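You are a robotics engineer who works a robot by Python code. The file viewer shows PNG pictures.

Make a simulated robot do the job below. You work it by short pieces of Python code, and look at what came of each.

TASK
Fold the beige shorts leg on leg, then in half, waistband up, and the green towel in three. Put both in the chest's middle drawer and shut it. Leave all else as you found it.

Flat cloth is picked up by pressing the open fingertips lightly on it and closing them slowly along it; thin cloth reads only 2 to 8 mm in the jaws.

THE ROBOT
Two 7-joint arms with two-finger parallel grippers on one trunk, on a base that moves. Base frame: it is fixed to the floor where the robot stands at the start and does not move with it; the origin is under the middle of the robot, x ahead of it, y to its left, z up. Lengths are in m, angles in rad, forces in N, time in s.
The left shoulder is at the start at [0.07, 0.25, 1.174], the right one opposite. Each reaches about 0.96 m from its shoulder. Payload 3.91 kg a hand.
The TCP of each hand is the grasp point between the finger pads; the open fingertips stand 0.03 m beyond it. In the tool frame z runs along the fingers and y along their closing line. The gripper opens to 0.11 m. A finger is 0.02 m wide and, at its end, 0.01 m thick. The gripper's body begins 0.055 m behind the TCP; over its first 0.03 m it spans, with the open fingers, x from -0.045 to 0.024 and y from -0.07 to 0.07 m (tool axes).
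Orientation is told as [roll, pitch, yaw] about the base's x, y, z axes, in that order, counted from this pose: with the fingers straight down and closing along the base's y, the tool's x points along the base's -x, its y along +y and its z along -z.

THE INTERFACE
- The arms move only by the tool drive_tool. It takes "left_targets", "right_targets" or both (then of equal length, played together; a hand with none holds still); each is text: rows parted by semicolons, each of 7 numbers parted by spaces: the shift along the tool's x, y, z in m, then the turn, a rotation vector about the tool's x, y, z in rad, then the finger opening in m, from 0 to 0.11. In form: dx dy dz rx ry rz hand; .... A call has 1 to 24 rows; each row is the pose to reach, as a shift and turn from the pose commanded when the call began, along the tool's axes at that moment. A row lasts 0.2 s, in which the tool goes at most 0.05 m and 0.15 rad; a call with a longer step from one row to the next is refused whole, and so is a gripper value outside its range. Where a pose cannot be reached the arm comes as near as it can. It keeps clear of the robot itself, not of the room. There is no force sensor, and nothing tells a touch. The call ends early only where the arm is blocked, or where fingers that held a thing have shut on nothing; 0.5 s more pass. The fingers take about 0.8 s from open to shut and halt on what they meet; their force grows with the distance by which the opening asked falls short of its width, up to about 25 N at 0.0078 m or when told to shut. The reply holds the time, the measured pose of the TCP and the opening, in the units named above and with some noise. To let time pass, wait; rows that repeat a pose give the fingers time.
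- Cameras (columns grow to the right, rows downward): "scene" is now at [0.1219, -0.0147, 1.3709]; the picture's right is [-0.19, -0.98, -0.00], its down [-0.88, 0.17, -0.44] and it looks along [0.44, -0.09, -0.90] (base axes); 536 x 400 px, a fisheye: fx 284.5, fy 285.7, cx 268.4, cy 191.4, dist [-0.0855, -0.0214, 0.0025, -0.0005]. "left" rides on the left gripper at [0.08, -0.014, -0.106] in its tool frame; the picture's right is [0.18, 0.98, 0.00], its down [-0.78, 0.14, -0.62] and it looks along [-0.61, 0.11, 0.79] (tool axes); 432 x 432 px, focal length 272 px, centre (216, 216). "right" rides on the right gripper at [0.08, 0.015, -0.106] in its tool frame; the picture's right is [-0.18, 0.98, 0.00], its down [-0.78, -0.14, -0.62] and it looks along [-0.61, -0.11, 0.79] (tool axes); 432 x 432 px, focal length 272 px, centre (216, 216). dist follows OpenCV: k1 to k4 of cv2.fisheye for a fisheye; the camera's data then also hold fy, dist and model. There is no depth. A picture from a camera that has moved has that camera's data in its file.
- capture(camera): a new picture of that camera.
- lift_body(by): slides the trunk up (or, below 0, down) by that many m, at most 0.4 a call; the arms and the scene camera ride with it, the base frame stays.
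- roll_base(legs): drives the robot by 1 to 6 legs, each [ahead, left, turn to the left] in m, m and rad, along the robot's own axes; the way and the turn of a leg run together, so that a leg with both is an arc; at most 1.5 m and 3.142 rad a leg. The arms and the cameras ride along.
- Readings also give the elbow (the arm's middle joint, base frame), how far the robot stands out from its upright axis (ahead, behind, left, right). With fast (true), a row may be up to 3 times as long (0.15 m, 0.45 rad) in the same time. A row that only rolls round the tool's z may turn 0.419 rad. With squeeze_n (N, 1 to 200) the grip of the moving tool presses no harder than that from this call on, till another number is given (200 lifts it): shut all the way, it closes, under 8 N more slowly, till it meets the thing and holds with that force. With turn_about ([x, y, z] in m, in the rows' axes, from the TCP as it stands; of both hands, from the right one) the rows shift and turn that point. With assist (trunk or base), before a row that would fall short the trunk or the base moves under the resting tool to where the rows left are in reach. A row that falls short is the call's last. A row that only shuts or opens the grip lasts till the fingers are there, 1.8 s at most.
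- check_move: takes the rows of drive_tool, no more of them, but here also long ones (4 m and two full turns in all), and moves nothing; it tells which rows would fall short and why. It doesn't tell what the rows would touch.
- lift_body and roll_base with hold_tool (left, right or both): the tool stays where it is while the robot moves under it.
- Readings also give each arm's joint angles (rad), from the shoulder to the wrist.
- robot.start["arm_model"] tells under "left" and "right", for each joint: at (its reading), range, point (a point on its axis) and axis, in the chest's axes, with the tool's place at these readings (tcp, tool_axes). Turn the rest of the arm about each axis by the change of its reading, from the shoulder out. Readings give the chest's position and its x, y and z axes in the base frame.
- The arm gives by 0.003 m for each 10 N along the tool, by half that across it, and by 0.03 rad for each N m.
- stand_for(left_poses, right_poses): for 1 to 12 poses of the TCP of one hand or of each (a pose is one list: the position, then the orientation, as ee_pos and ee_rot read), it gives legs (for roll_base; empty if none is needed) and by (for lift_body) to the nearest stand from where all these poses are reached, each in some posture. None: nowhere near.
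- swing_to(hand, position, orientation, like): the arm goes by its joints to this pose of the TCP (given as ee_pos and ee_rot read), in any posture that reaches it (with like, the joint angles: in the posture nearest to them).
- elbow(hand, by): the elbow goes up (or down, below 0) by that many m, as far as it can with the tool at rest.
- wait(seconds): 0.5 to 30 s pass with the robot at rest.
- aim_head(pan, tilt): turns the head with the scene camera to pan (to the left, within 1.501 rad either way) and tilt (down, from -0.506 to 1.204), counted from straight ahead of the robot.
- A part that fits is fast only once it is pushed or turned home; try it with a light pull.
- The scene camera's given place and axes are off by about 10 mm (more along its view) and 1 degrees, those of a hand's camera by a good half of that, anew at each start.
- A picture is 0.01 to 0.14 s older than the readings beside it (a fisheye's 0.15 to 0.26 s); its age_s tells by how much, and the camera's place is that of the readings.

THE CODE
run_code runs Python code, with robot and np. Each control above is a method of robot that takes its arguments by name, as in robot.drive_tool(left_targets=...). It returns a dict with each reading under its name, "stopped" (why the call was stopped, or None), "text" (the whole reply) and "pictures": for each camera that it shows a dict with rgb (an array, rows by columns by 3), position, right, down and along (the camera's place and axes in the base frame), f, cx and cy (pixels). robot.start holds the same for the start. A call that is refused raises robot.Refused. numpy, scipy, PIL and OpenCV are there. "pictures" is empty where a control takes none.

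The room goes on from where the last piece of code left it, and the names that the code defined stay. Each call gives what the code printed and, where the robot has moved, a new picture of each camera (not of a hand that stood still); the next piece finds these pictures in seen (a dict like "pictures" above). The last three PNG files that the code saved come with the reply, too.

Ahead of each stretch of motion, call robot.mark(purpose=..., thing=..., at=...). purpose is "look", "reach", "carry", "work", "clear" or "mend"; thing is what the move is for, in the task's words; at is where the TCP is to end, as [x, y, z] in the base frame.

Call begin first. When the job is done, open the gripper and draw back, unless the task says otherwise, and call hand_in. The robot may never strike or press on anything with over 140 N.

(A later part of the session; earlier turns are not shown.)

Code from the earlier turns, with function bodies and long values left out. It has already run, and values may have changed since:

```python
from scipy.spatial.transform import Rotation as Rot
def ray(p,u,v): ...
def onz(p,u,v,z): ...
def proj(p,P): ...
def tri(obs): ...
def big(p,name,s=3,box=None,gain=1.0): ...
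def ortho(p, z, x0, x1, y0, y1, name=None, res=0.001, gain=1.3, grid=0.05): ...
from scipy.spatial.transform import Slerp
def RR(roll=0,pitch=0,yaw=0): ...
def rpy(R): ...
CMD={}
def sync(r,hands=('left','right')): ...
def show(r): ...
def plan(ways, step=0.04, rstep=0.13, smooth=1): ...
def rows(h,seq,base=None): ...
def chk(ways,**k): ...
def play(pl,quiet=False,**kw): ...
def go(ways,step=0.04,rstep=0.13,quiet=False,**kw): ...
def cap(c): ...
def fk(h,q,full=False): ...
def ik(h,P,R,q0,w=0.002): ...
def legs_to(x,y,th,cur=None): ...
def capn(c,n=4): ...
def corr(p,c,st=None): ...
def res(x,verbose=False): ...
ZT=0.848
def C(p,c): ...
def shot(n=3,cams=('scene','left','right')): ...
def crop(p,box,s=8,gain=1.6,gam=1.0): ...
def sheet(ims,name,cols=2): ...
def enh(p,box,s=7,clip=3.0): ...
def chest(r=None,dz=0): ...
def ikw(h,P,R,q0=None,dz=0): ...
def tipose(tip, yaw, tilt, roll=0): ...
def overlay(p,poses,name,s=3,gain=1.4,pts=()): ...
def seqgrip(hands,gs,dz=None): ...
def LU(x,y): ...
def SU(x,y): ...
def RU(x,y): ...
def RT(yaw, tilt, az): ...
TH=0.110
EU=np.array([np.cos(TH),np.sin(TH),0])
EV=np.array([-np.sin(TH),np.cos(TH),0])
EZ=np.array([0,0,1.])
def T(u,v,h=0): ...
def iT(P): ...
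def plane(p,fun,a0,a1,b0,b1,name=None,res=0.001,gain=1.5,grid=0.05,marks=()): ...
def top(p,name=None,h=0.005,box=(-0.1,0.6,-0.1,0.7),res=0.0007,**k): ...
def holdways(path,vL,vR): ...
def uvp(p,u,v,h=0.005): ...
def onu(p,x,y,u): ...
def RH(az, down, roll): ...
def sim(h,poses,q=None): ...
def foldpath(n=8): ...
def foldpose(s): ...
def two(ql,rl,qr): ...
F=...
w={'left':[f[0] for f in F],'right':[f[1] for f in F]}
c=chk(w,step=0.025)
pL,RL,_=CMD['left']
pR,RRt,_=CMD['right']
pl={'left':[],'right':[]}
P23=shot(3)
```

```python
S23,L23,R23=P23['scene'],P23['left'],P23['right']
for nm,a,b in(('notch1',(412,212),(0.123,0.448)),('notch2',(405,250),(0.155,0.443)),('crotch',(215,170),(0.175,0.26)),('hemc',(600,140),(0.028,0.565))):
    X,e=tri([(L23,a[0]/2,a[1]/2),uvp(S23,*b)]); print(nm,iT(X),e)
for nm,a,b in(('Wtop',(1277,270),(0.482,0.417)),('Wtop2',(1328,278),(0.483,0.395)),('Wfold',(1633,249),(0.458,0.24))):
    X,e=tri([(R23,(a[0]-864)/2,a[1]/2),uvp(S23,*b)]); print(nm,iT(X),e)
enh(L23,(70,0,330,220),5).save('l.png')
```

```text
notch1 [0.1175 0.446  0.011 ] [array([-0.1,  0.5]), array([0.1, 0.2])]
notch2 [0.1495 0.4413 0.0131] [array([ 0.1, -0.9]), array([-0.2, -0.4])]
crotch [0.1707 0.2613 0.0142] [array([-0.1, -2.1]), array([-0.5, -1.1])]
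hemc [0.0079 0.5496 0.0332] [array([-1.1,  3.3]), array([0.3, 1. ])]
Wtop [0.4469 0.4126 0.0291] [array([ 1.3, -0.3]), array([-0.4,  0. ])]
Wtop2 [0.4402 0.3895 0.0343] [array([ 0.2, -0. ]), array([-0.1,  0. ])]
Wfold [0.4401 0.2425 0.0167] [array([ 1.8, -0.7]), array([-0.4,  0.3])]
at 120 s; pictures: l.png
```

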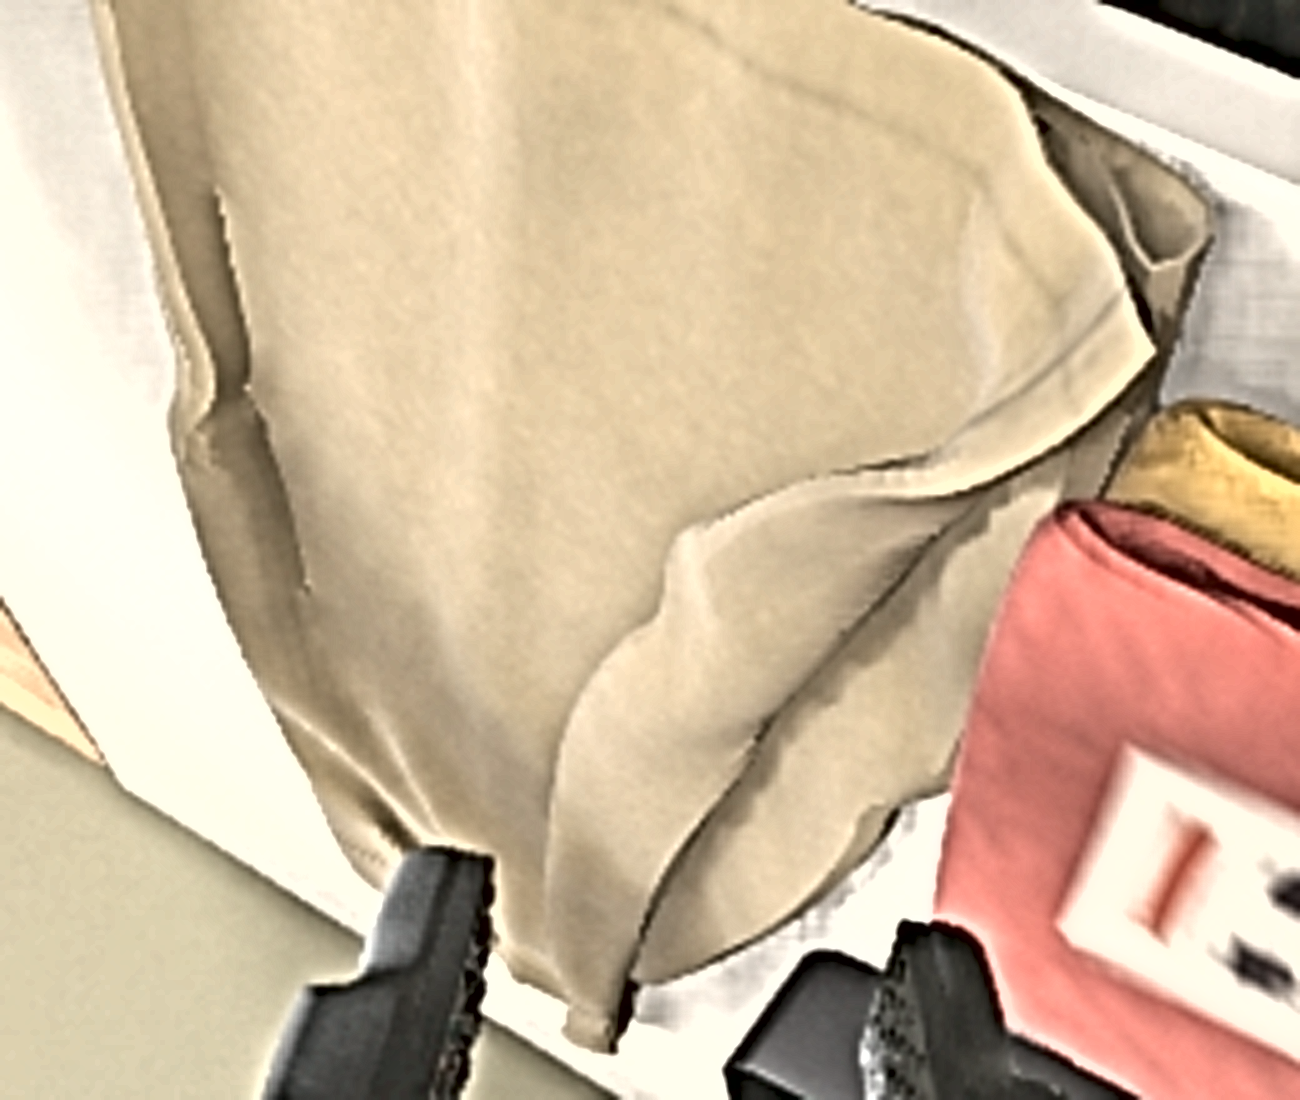

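```python
Rs=RR(0,-0.05,TH+np.pi/2-0.28)
def tipP(u,v,h,R): return T(u,v,h)-R[:,2]*0.03
w={'right':[(tipP(0.28,0.38,0.10,RT(2.3,0.2,0.3)),RT(2.3,0.2,0.3),0.07),(tipP(0.185,0.372,0.03,Rs),Rs,0.08),(tipP(0.187,0.378,0.007,Rs),Rs,0.08),(tipP(0.20,0.425,0.007,Rs),Rs),(tipP(0.212,0.465,0.011,Rs),Rs),(tipP(0.222,0.50,0.012,Rs),Rs),(tipP(0.224,0.508,0.03,Rs),Rs),(tipP(0.235,0.49,0.09,Rs),Rs)]}
st=[0.04,0.035,0.012,0.014,0.016,0.016,0.016,0.035]
robot.mark(purpose="mend",thing="beige shorts",at=[float(x) for x in w['right'][-3][0]])
c=chk(w,step=st,rstep=0.14)
if 'short' not in c['text']:
    r=go(w,step=st,rstep=0.14)
    P24=shot(3); sheet([crop(P24['left'],(0,0,432,300),2,1.2),crop(P24['right'],(0,0,432,300),2,1.4)],'b.png'); top(P24['scene'],'a.png',box=(-0.06,0.52,0.1,0.66),res=0.0006,gain=1.8)
```

```text
28 rows: every row is in reach
t 127.8 stopped None base [-0.2217, 0.4231, 0.43] chest z 1.1728
  left [0.1825, 0.7476, 1.0323] [-0.576, -0.492, 0.263] gap 0.0449 err mm [-1.   0.2  0.1] q [1.227, 0.965, -1.164, 2.231, 1.405, -1.049, 0.909]
  right [0.4382, 0.6976, 0.9687] [0.0, -0.046, 1.398] gap 0.08 err mm [-1.1  0.1  0.7] q [1.187, 0.086, -0.85, 1.131, -2.25, 1.906, 2.944]
at 128 s; pictures: scene, right, b.png, a.png
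```

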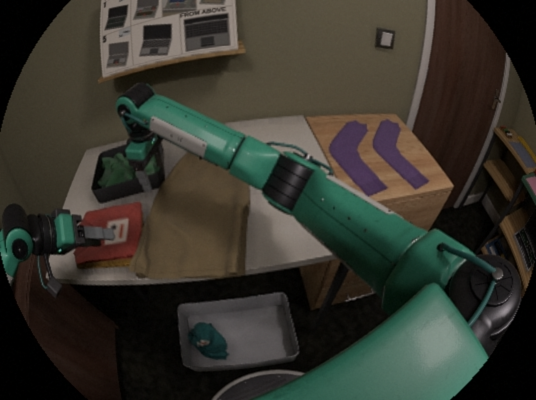

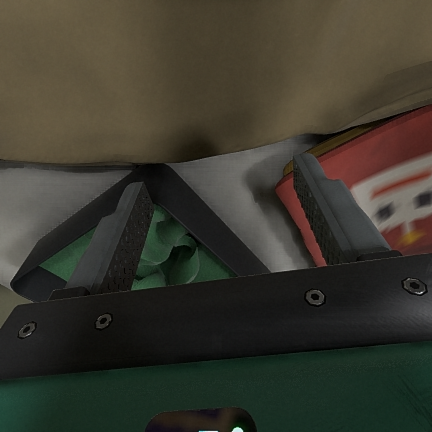

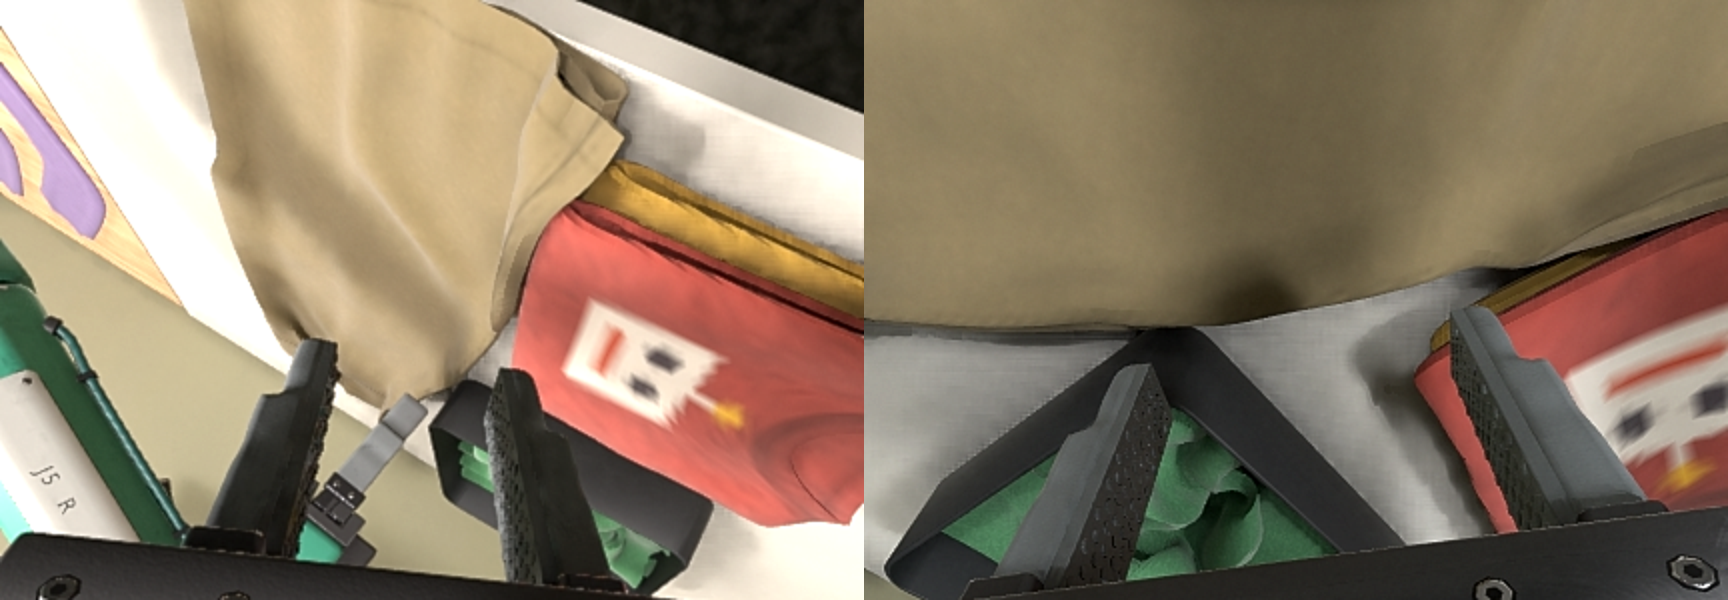

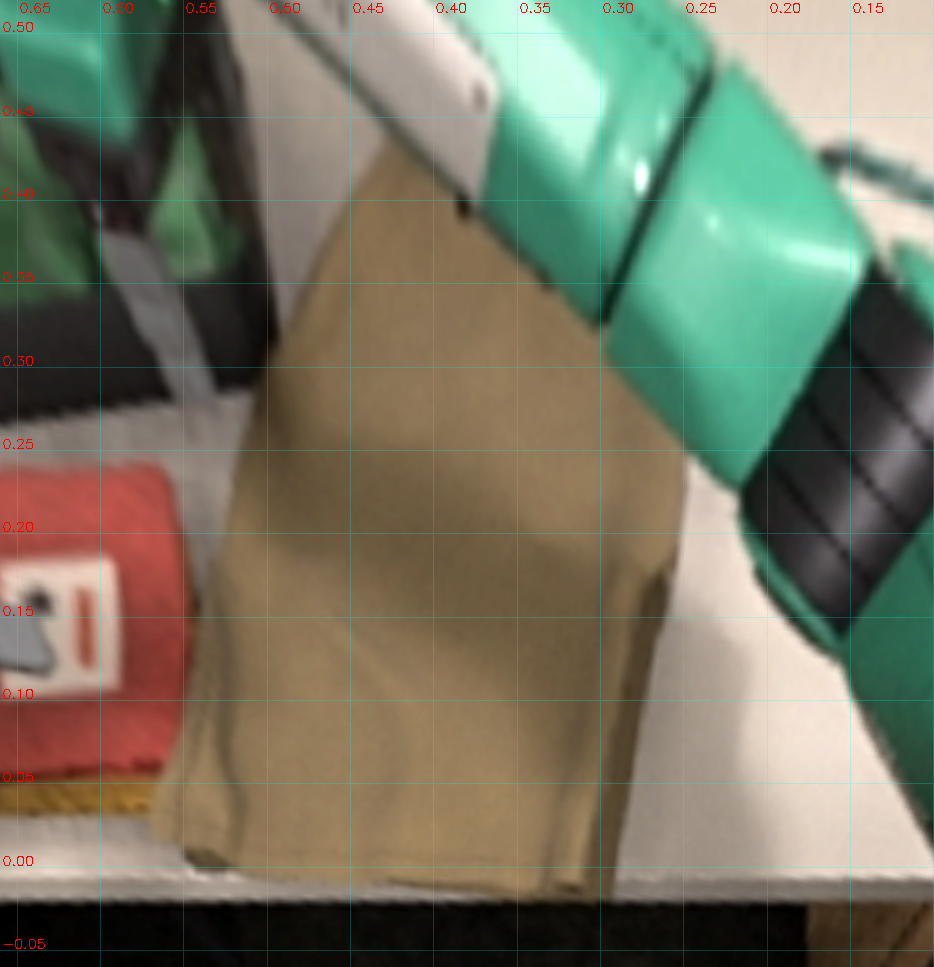

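```python
PW,RW=tipose(T(0.421,0.335,-0.001),1.53,0.42)
def fold2(s,u0=0.421,v0=0.335,u1=0.03,v1=0.36):
    a=np.pi*s; sn=max(0,np.sin(a)); c=(u0+u1)/2; rad=(u0-u1)/2
    q=np.array([c+rad*np.cos(a),v0+(v1-v0)*s,0.002+0.165*sn**0.85+0.035*s])
    R=Rot.from_rotvec(-EV*0.6*s).as_matrix()@RR(0,-0.42*(1-s),1.53+0.2*s)
    return T(*q)-R[:,2]*0.03,R
poses=[(PW+[0,0,0.055],RW),(PW,RW)]+[fold2(s) for s in np.linspace(0,1,7)[1:]]
sim('right',poses); chk({'right':poses})
w={'right':[(tipP(0.33,0.41,0.11,RR(0,-0.25,1.48)),RR(0,-0.25,1.48),0.065),(PW+[-0.003,0,0.055],RW,0.055)]}
robot.mark(purpose="reach",thing="beige shorts",at=[float(x) for x in PW])
c=chk(w)
if 'short' not in c['text']:
    r=go(w); P25=shot(2); overlay(P25['right'],[(PW+[0,0,0.004],RW,0.055)],'r.png',s=3,gain=1.6); top(P25['scene'],'a.png',box=(-0.06,0.52,0.1,0.66),res=0.0007,gain=1.8)
```

```text
right [ 1.23  0.28 -0.65  0.65 -2.09  1.49  2.2 ] 0.0 elbow [0.07 0.1  0.21] wrist [0.41 0.25 0.26]
right [ 1.19  0.26 -0.65  0.58 -2.09  1.41  2.14] 0.0 elbow [0.07 0.11 0.19] wrist [0.41 0.25 0.2 ]
right [ 1.18  0.36 -0.67  0.97 -2.13  1.58  2.33] 0.0 elbow [0.07 0.07 0.2 ] wrist [0.37 0.26 0.3 ]
right [ 1.15  0.44 -0.69  1.37 -2.16  1.74  2.54] 0.0 elbow [0.07 0.04 0.19] wrist [0.28 0.28 0.37]
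right [ 1.1   0.48 -0.72  1.75 -2.2   1.9   2.76] 0.0 elbow [0.06 0.02 0.17] wrist [0.16 0.3  0.39]
right [ 1.08  0.5  -0.85  2.06 -2.23  2.    2.99] 0.003 elbow [0.05 0.01 0.17] wrist [0.04 0.32 0.37]
right [ 0.92  0.49 -0.94  2.24 -2.48  2.    2.99] 0.037 elbow [0.02 0.   0.12] wrist [-0.03  0.32  0.3 ]
right [ 0.73  0.44 -1.1   2.24 -2.85  2.    2.99] 0.028 elbow [-0.02  0.01  0.06] wrist [-0.08  0.34  0.21]
23 rows: right hand would fall short: row 19, 20, 21, 22, 23 (row 19: joint 6, 7 at its end (1 is at the shoulder); short by 0.02 m and 0.035 rad; another posture of the arm reaches the last pose; with assist the robot looks for a place from which the rows are in reach)
7 rows: every row is in reach
t 130.1 stopped None base [-0.2217, 0.4231, 0.43] chest z 1.1732
  left [0.1831, 0.7468, 1.0328] [-0.576, -0.492, 0.263] gap 0.0449 err mm [-0.4 -0.6  0.6] q [1.227, 0.965, -1.164, 2.231, 1.405, -1.047, 0.909]
  right [0.6376, 0.5613, 0.9341] [-0.002, -0.415, 1.529] gap 0.0551 err mm [-0.7 -0.4  0.8] q [1.213, 0.295, -0.649, 0.719, -2.091, 1.51, 2.238]
at 130 s; pictures: scene, right, r.png, a.png
```

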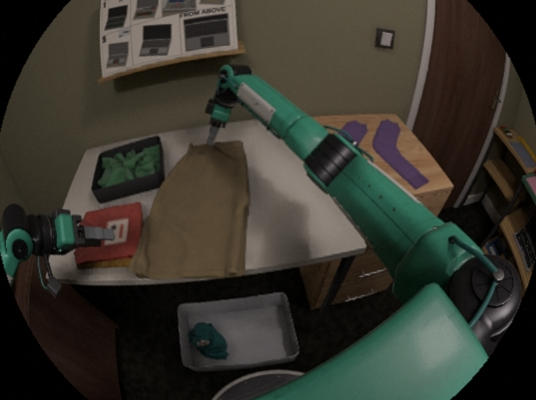

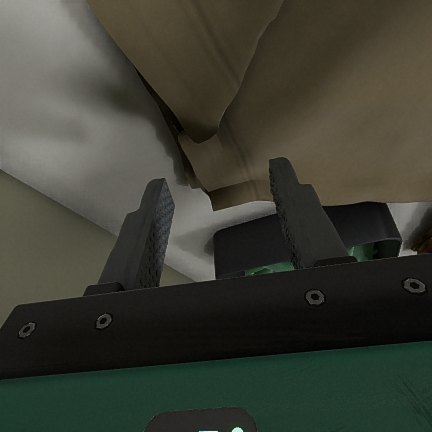

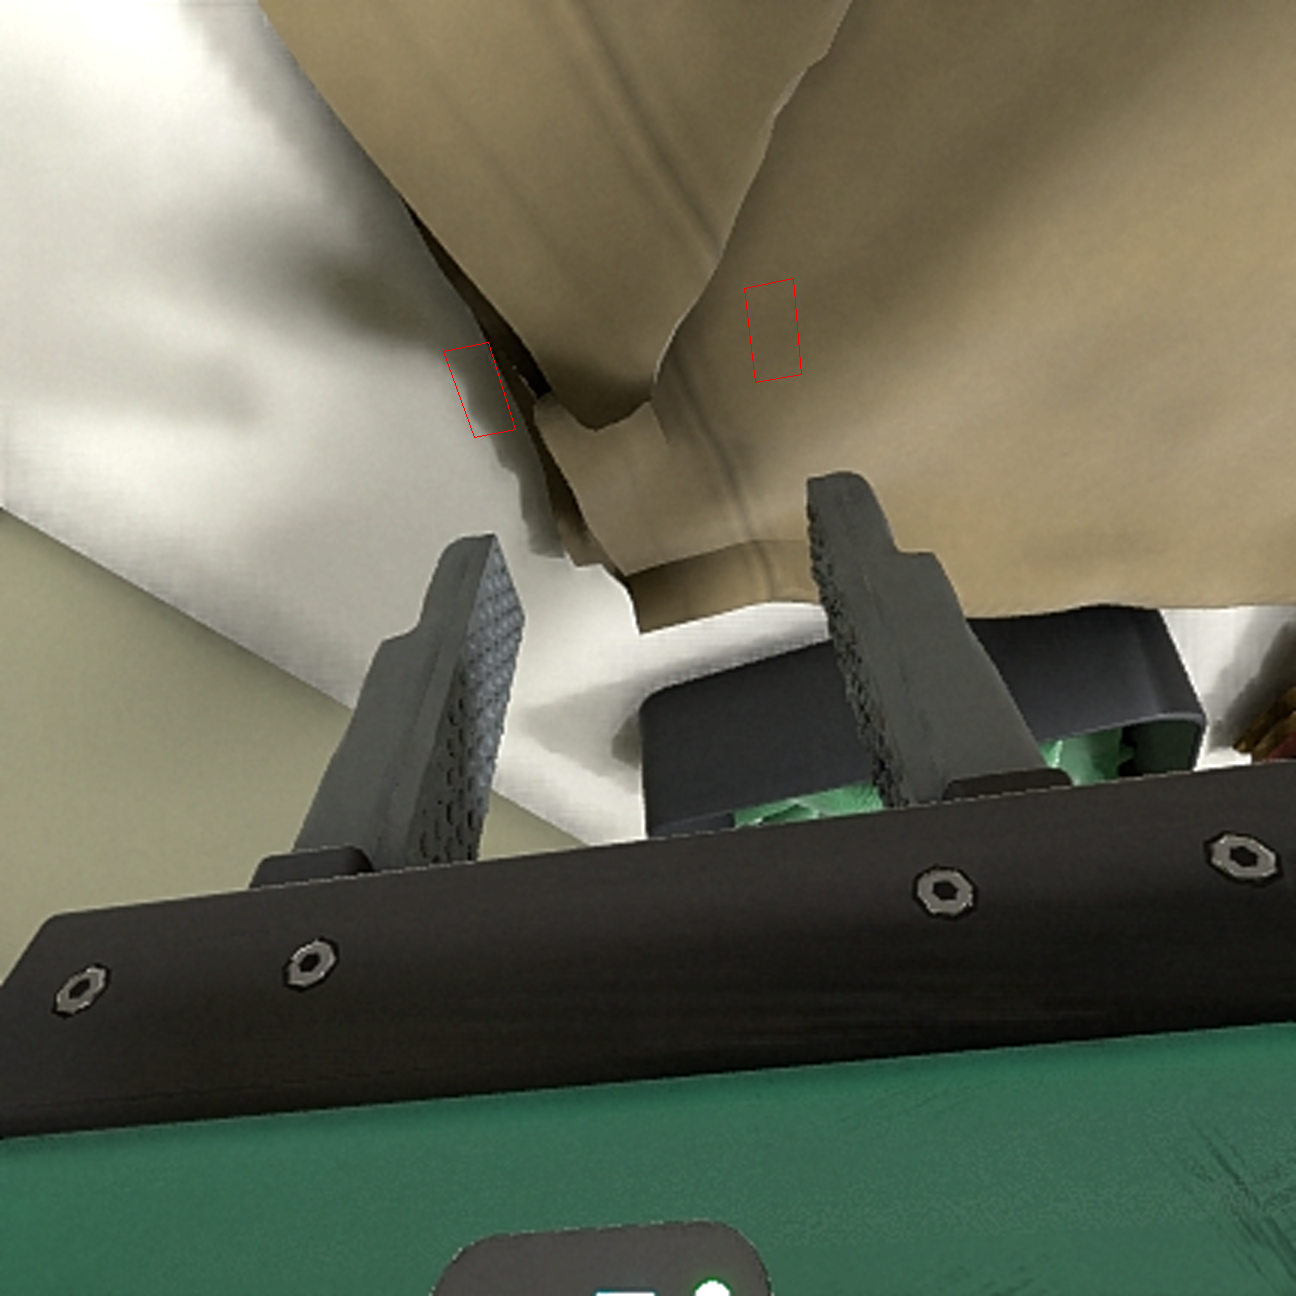

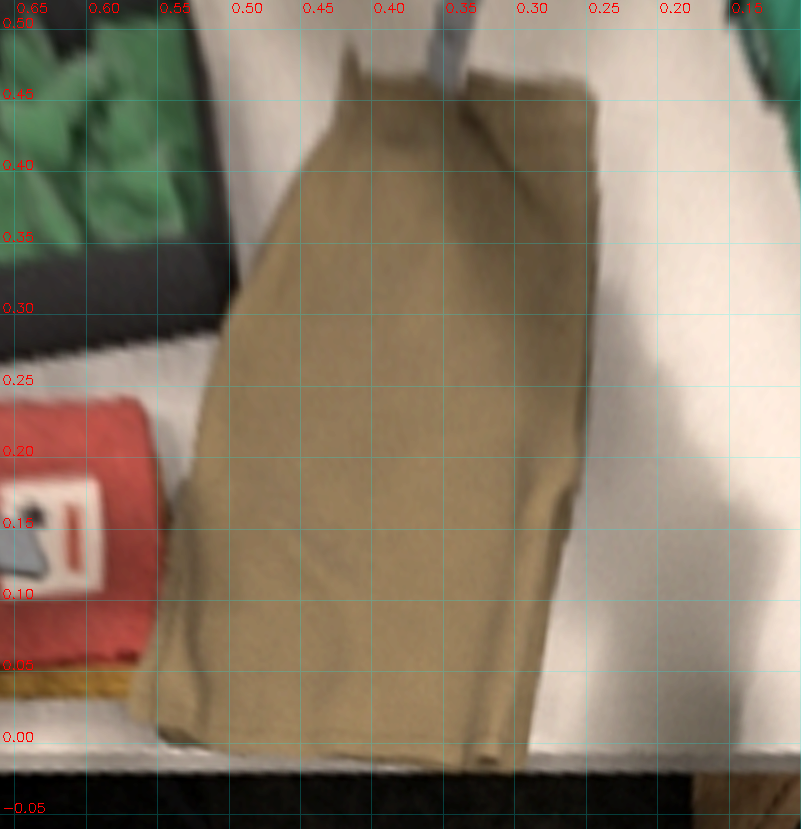

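```python
R25=P25['right']
for x,y in((420,222),(490,330),(530,430),(575,565),(640,632)): print(iT(onz(R25,x/3,y/3,ZT+0.005)))
def fold2(s,beta,tau,yaw1,u0=0.424,v0=0.34,u1=0.028,v1=0.365):
    a=np.pi*s; sn=max(0,np.sin(a)); c=(u0+u1)/2; rad=(u0-u1)/2
    q=np.array([c+rad*np.cos(a),v0+(v1-v0)*s,0.002+0.165*sn**0.85+0.035*s])
    R=Rot.from_rotvec(-EV*beta*s).as_matrix()@RR(0,-0.42+(0.42-tau)*s,1.53+(yaw1-1.53)*s)
    return T(*q)-R[:,2]*0.03,R
for b,t,y in((0.5,0.42,1.75),(0.35,0.42,1.75),(0.5,0.55,1.75),(0.3,0.3,1.75),(0.5,0.42,1.9),(0.15,0.42,1.7)):
    poses=[(PW,RW)]+[fold2(s,b,t,y) for s in np.linspace(0,1,9)[1:]]
    print(b,t,y,end=' '); chk({'right':poses})
```

```text
[0.4454 0.3004 0.005 ]
[0.4454 0.3262 0.005 ]
[0.4507 0.3554 0.005 ]
[0.4636 0.4118 0.005 ]
[0.4596 0.4591 0.005 ]
0.5 0.42 1.75 16 rows: every row is in reach
0.35 0.42 1.75 16 rows: every row is in reach
0.5 0.55 1.75 16 rows: every row is in reach
0.3 0.3 1.75 16 rows: every row is in reach
0.5 0.42 1.9 16 rows: every row is in reach
0.15 0.42 1.7 16 rows: every row is in reach
at 130 s; pictures: scene
```

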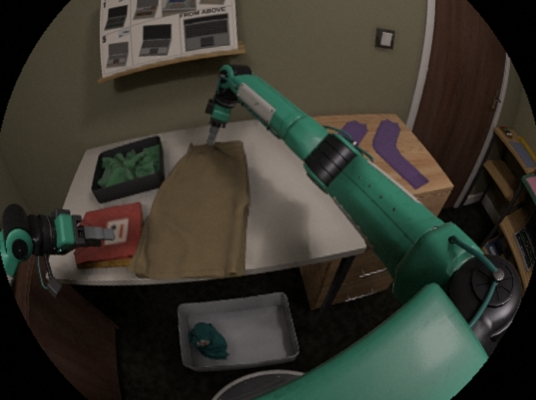

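```python
PW,RW=tipose(T(0.412,0.343,0.001),1.53,0.42)
r=go({'right':[(PW+[0,0,0.015],RW,0.05),(PW,RW,0.05)]},step=[0.02,0.006])
e=np.array(r['right_ee_pos'])-CMD['right'][0]
dz=float(np.clip(e[2]-0.004,-0.003,0.003)); print('dz',dz)
r=seqgrip(['right'],[0.044,0.037,0.03,0.023,0.016,0.009,0,0],[dz]*8)
P26=shot(1,('right',)); big(P26['right'],'r.png',2,gain=1.8)
```

```text
t 131.5 stopped None base [-0.2217, 0.4231, 0.43] chest z 1.1734
  left [0.1822, 0.7469, 1.033] [-0.576, -0.492, 0.263] gap 0.0449 err mm [-1.3 -0.5  0.8] q [1.227, 0.965, -1.164, 2.231, 1.405, -1.047, 0.909]
  right [0.6306, 0.569, 0.8842] [-0.003, -0.415, 1.531] gap 0.0499 err mm [-0.9  0.3  3.9] q [1.157, 0.278, -0.667, 0.695, -2.096, 1.431, 2.217]
dz -6.6392513435206e-05
t 134.4 stopped None base [-0.2217, 0.4231, 0.43] chest z 1.1733
  left [0.1824, 0.7471, 1.0329] [-0.576, -0.492, 0.263] gap 0.0449 err mm [-1.1 -0.3  0.7] q [1.227, 0.965, -1.164, 2.229, 1.405, -1.047, 0.908]
  right [0.6306, 0.5691, 0.8837] [-0.005, -0.422, 1.536] gap 0.0043 err mm [-0.9  0.4  3.5] q [1.155, 0.279, -0.665, 0.695, -2.091, 1.428, 2.21]
at 134 s; pictures: scene, right, r.png
```

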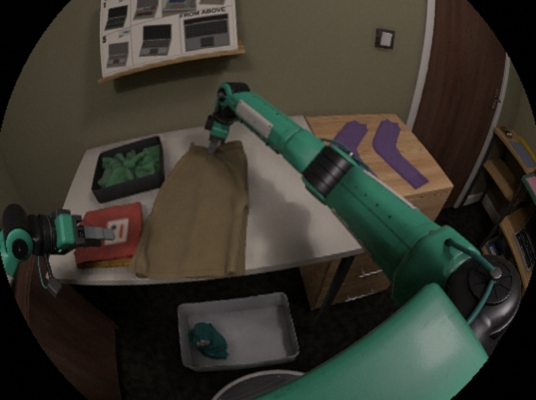

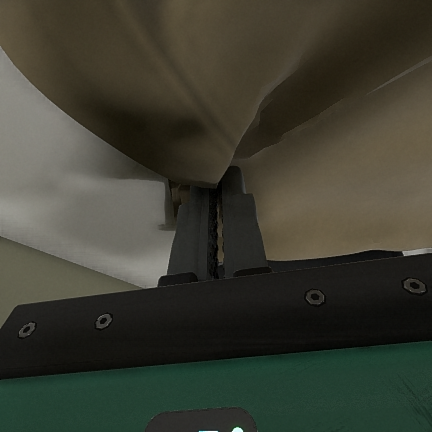

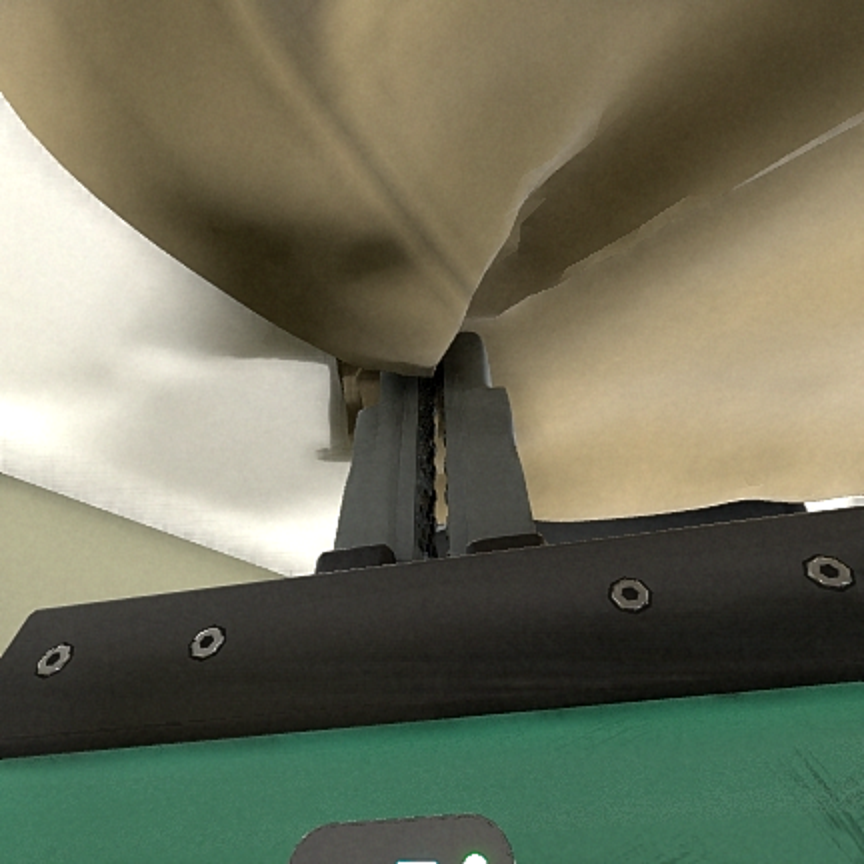

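```python
robot.mark(purpose="work",thing="beige shorts",at=[float(x) for x in T(0.04,0.365,0.06)])
r=go({'right':[(PW+[0,0,0.025],RW),(PW+0.055*EZ-0.012*EU,RW)]},step=0.015)
P27=shot(2); sheet([crop(P27['left'],(100,120,280,260),5,1.2),crop(P27['right'],(0,0,360,280),2.5,1.8)],'b.png'); crop(P27['scene'],(150,100,280,220),8,1.9).save('a.png')
```

```text
t 135.6 stopped None base [-0.2217, 0.4231, 0.43] chest z 1.1731
  left [0.1826, 0.7471, 1.0329] [-0.576, -0.492, 0.263] gap 0.0449 err mm [-0.9 -0.3  0.7] q [1.227, 0.965, -1.164, 2.231, 1.405, -1.047, 0.909]
  right [0.618, 0.5677, 0.937] [-0.005, -0.419, 1.534] gap 0.0043 err mm [-1.6  0.3  1.7] q [1.171, 0.323, -0.665, 0.846, -2.075, 1.527, 2.311]
at 136 s; pictures: scene, right, b.png, a.png
```

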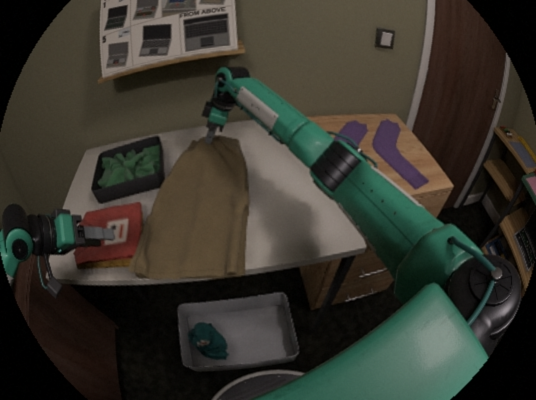

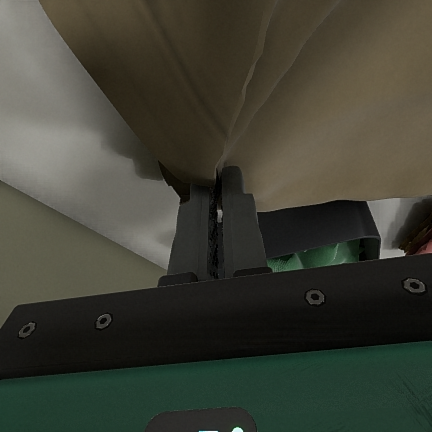

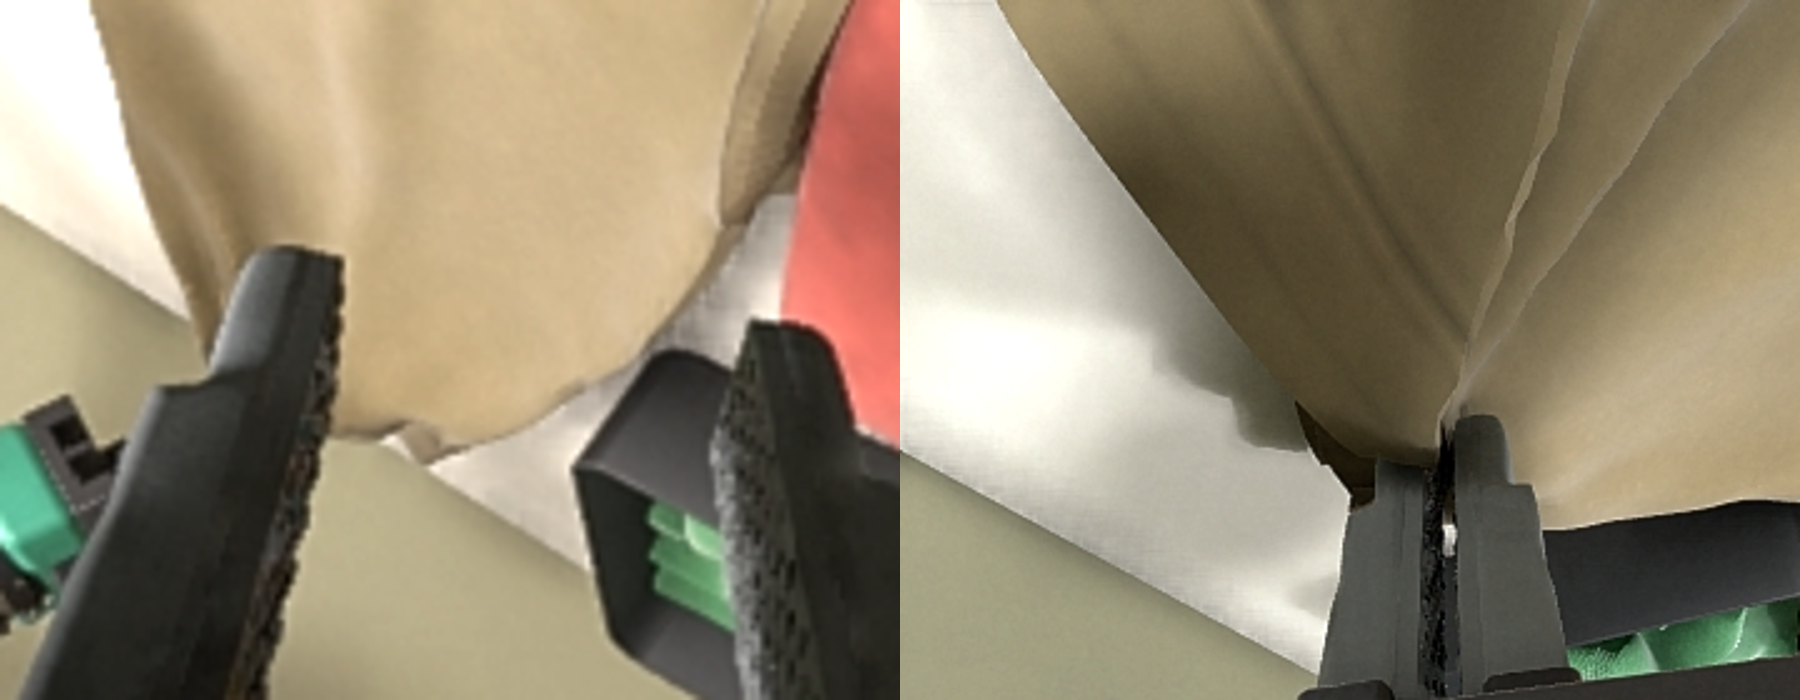

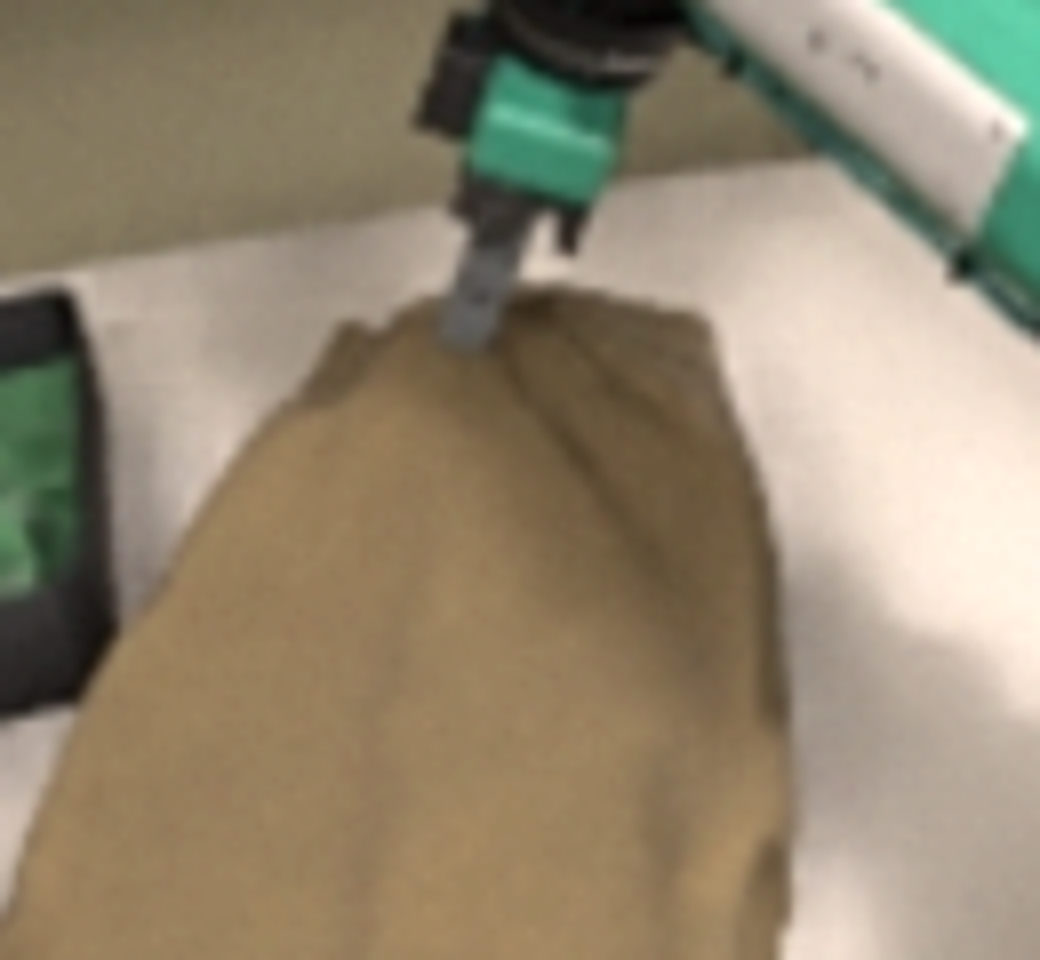

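```python
robot.mark(purpose="mend",thing="beige shorts",at=[float(x) for x in PW])
pl=plan({'right':[(PW+0.025*EZ,RW,0),(PW+0.0035*EZ,RW,0)]},step=[0.018,0.011])
pl['right']+=[(PW+0.0035*EZ,RW,g) for g in(0.015,0.03,0.045,0.052)]
RW2=Rot.from_rotvec(EV*0.075).as_matrix()@RR(0,-0.48,1.53)
print(RW2[:,1])
PW2=T(0.424,0.347,0.0)-RW2@[0.0095,0,0.03]
pl['right']+=[(PW+0.015*EZ,RW,0.054),((PW+PW2)/2+0.03*EZ,Slerp([0,1],Rot.from_matrix([RW,RW2]))(0.5).as_matrix(),0.058),(PW2+0.035*EZ,RW2,0.06)]
print(ikw('right',PW2,RW2)); c=chk({'right':[(PW2+0.035*EZ,RW2),(PW2,RW2)]})
if 'short' not in c['text']:
    r=play(pl); P28=shot(2); overlay(P28['right'],[(PW2,RW2,0.06)],'r.png',s=3,gain=1.7); top(P28['scene'],'a.png',box=(-0.06,0.52,0.1,0.66),res=0.0007,gain=1.8)
```

```text
[-0.9964  0.0411  0.0741]
(array([ 1.2722,  0.186 , -0.6337,  0.3463, -2.0343,  1.3903,  2.043 ]), np.float64(7.363754564498598e-05))
2 rows: every row is in reach
t 153.6 stopped None base [-0.2217, 0.4231, 0.43] chest z 1.1728
  left [0.1827, 0.747, 1.0327] [-0.576, -0.492, 0.263] gap 0.0449 err mm [-0.8 -0.4  0.5] q [1.227, 0.965, -1.164, 2.231, 1.405, -1.047, 0.909]
  right [0.6444, 0.572, 0.9153] [0.082, -0.464, 1.489] gap 0.06 err mm [-0.8 -0.4  1.3] q [1.258, 0.229, -0.614, 0.51, -2.058, 1.473, 2.145]
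at 154 s; pictures: scene, right, r.png, a.png
```

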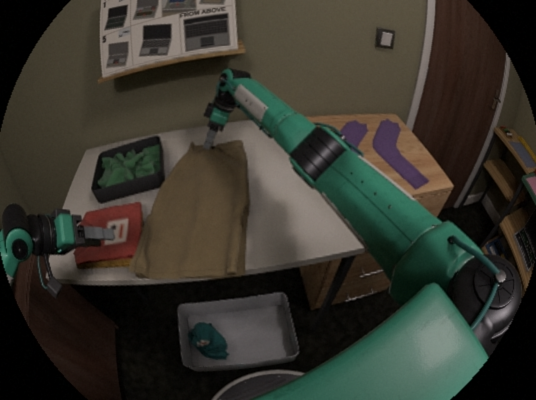

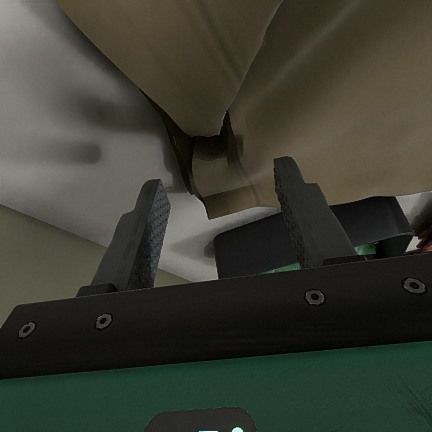

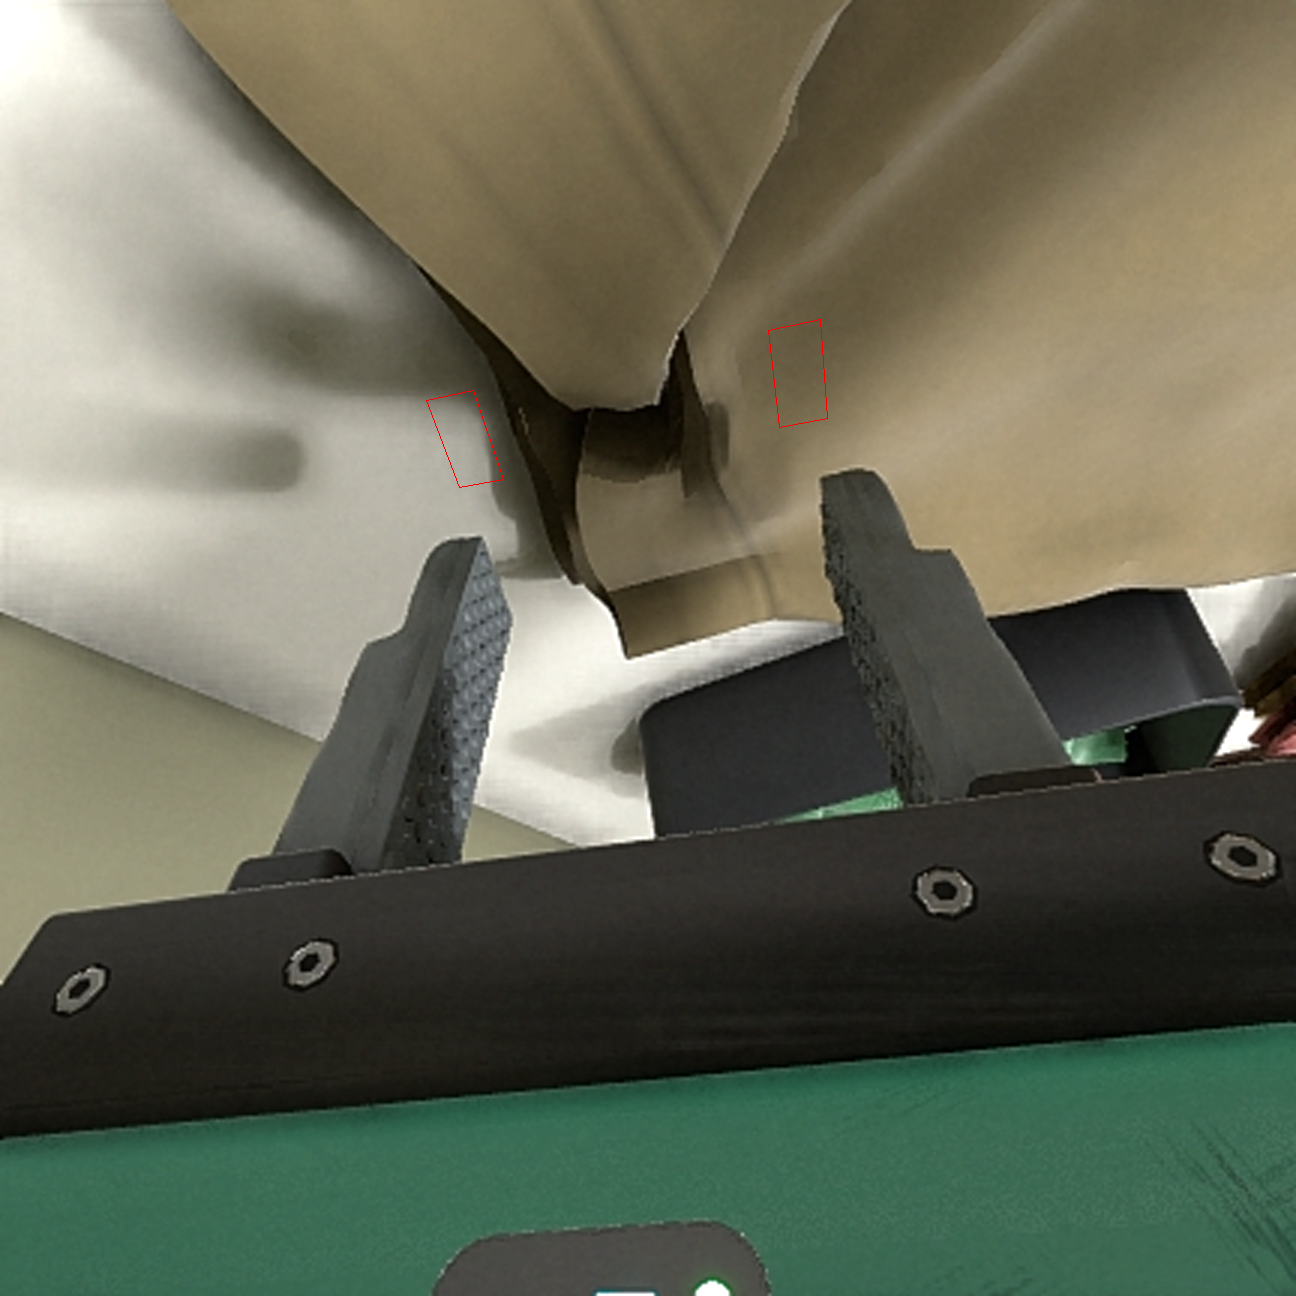

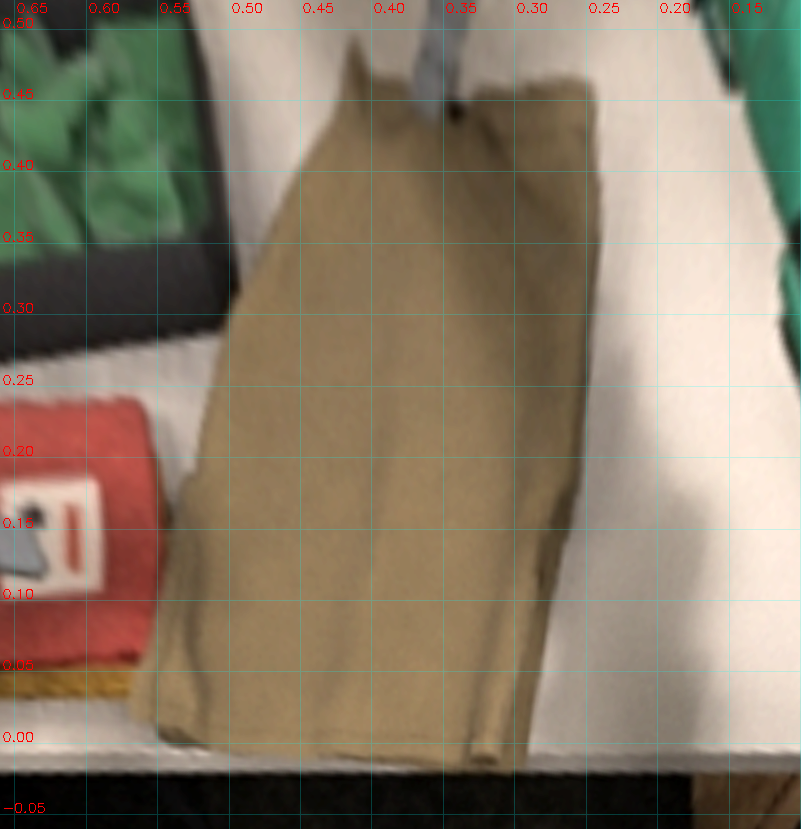

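```python
def edgepinch(h,near,toward,R0_,g0,g1,roll0,roll1,n,press,ex=0.0095):
    # near: the pinning finger's inner tip edge stays at this point; toward: unit vector from it to the sweeping finger
    seq=[]; ax=np.cross(EZ,toward)
    for i in range(n+1):
        s=i/n; g=g0+(g1-g0)*s; R=Rot.from_rotvec(ax*(roll0+(roll1-roll0)*s)).as_matrix()@R0_
        y=R[:,1]*np.sign(R[:,1]@toward)
        seq.append((near-press*EZ+y*g/2-R@[ex,0,0.03],R,g))
    return seq
Rb=RR(0,-0.48,1.53); tw=-Rb[:,1]
seq=edgepinch('right',T(0.3935,0.3515,0.0045),tw,Rb,0.06,0.012,0.075,0.15,8,0.0035)
print(iT(seq[0][0]),iT(PW2),ikw('right',*seq[-1][:2]))
robot.mark(purpose="reach",thing="beige shorts",at=[float(x) for x in seq[-1][0]])
r=go({'right':[(seq[0][0]+0.012*EZ,seq[0][1],0.06),seq[0]]},step=[0.014,0.006])
P29=shot(1,('right',)); 
r=play({'right':seq[1:]+[(seq[-1][0],seq[-1][1],0)]*2})
P30=shot(1,('right',)); sheet([crop(P29['right'],(60,40,372,300),3,1.9),crop(P30['right'],(60,40,372,300),3,1.9)],'a.png')
```

```text
[0.4246 0.3413 0.0297] [0.4255 0.3416 0.031 ] (array([ 1.2011,  0.223 , -0.5947,  0.5036, -2.0264,  1.4794,  2.1423]), np.float64(1.0770546566079036e-06))
t 154.7 stopped None base [-0.2217, 0.4231, 0.43] chest z 1.1729
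  left [0.1825, 0.747, 1.0329] [-0.576, -0.492, 0.263] gap 0.0449 err mm [-1.  -0.4  0.7] q [1.227, 0.965, -1.164, 2.231, 1.405, -1.047, 0.909]
  right [0.643, 0.5719, 0.8804] [0.082, -0.482, 1.489] gap 0.06 err mm [-1.3 -0.   2.7] q [1.227, 0.218, -0.613, 0.466, -2.044, 1.412, 2.096]
t 157.3 stopped None base [-0.2217, 0.4231, 0.43] chest z 1.1729
  left [0.1826, 0.7471, 1.0328] [-0.576, -0.492, 0.263] gap 0.0449 err mm [-0.9 -0.3  0.6] q [1.227, 0.965, -1.164, 2.231, 1.405, -1.047, 0.909]
  right [0.6209, 0.5731, 0.8815] [0.166, -0.478, 1.452] gap 0.0101 err mm [-1.8  0.3  2.7] q [1.182, 0.243, -0.602, 0.572, -2.014, 1.489, 2.178]
at 157 s; pictures: scene, right, a.png
```

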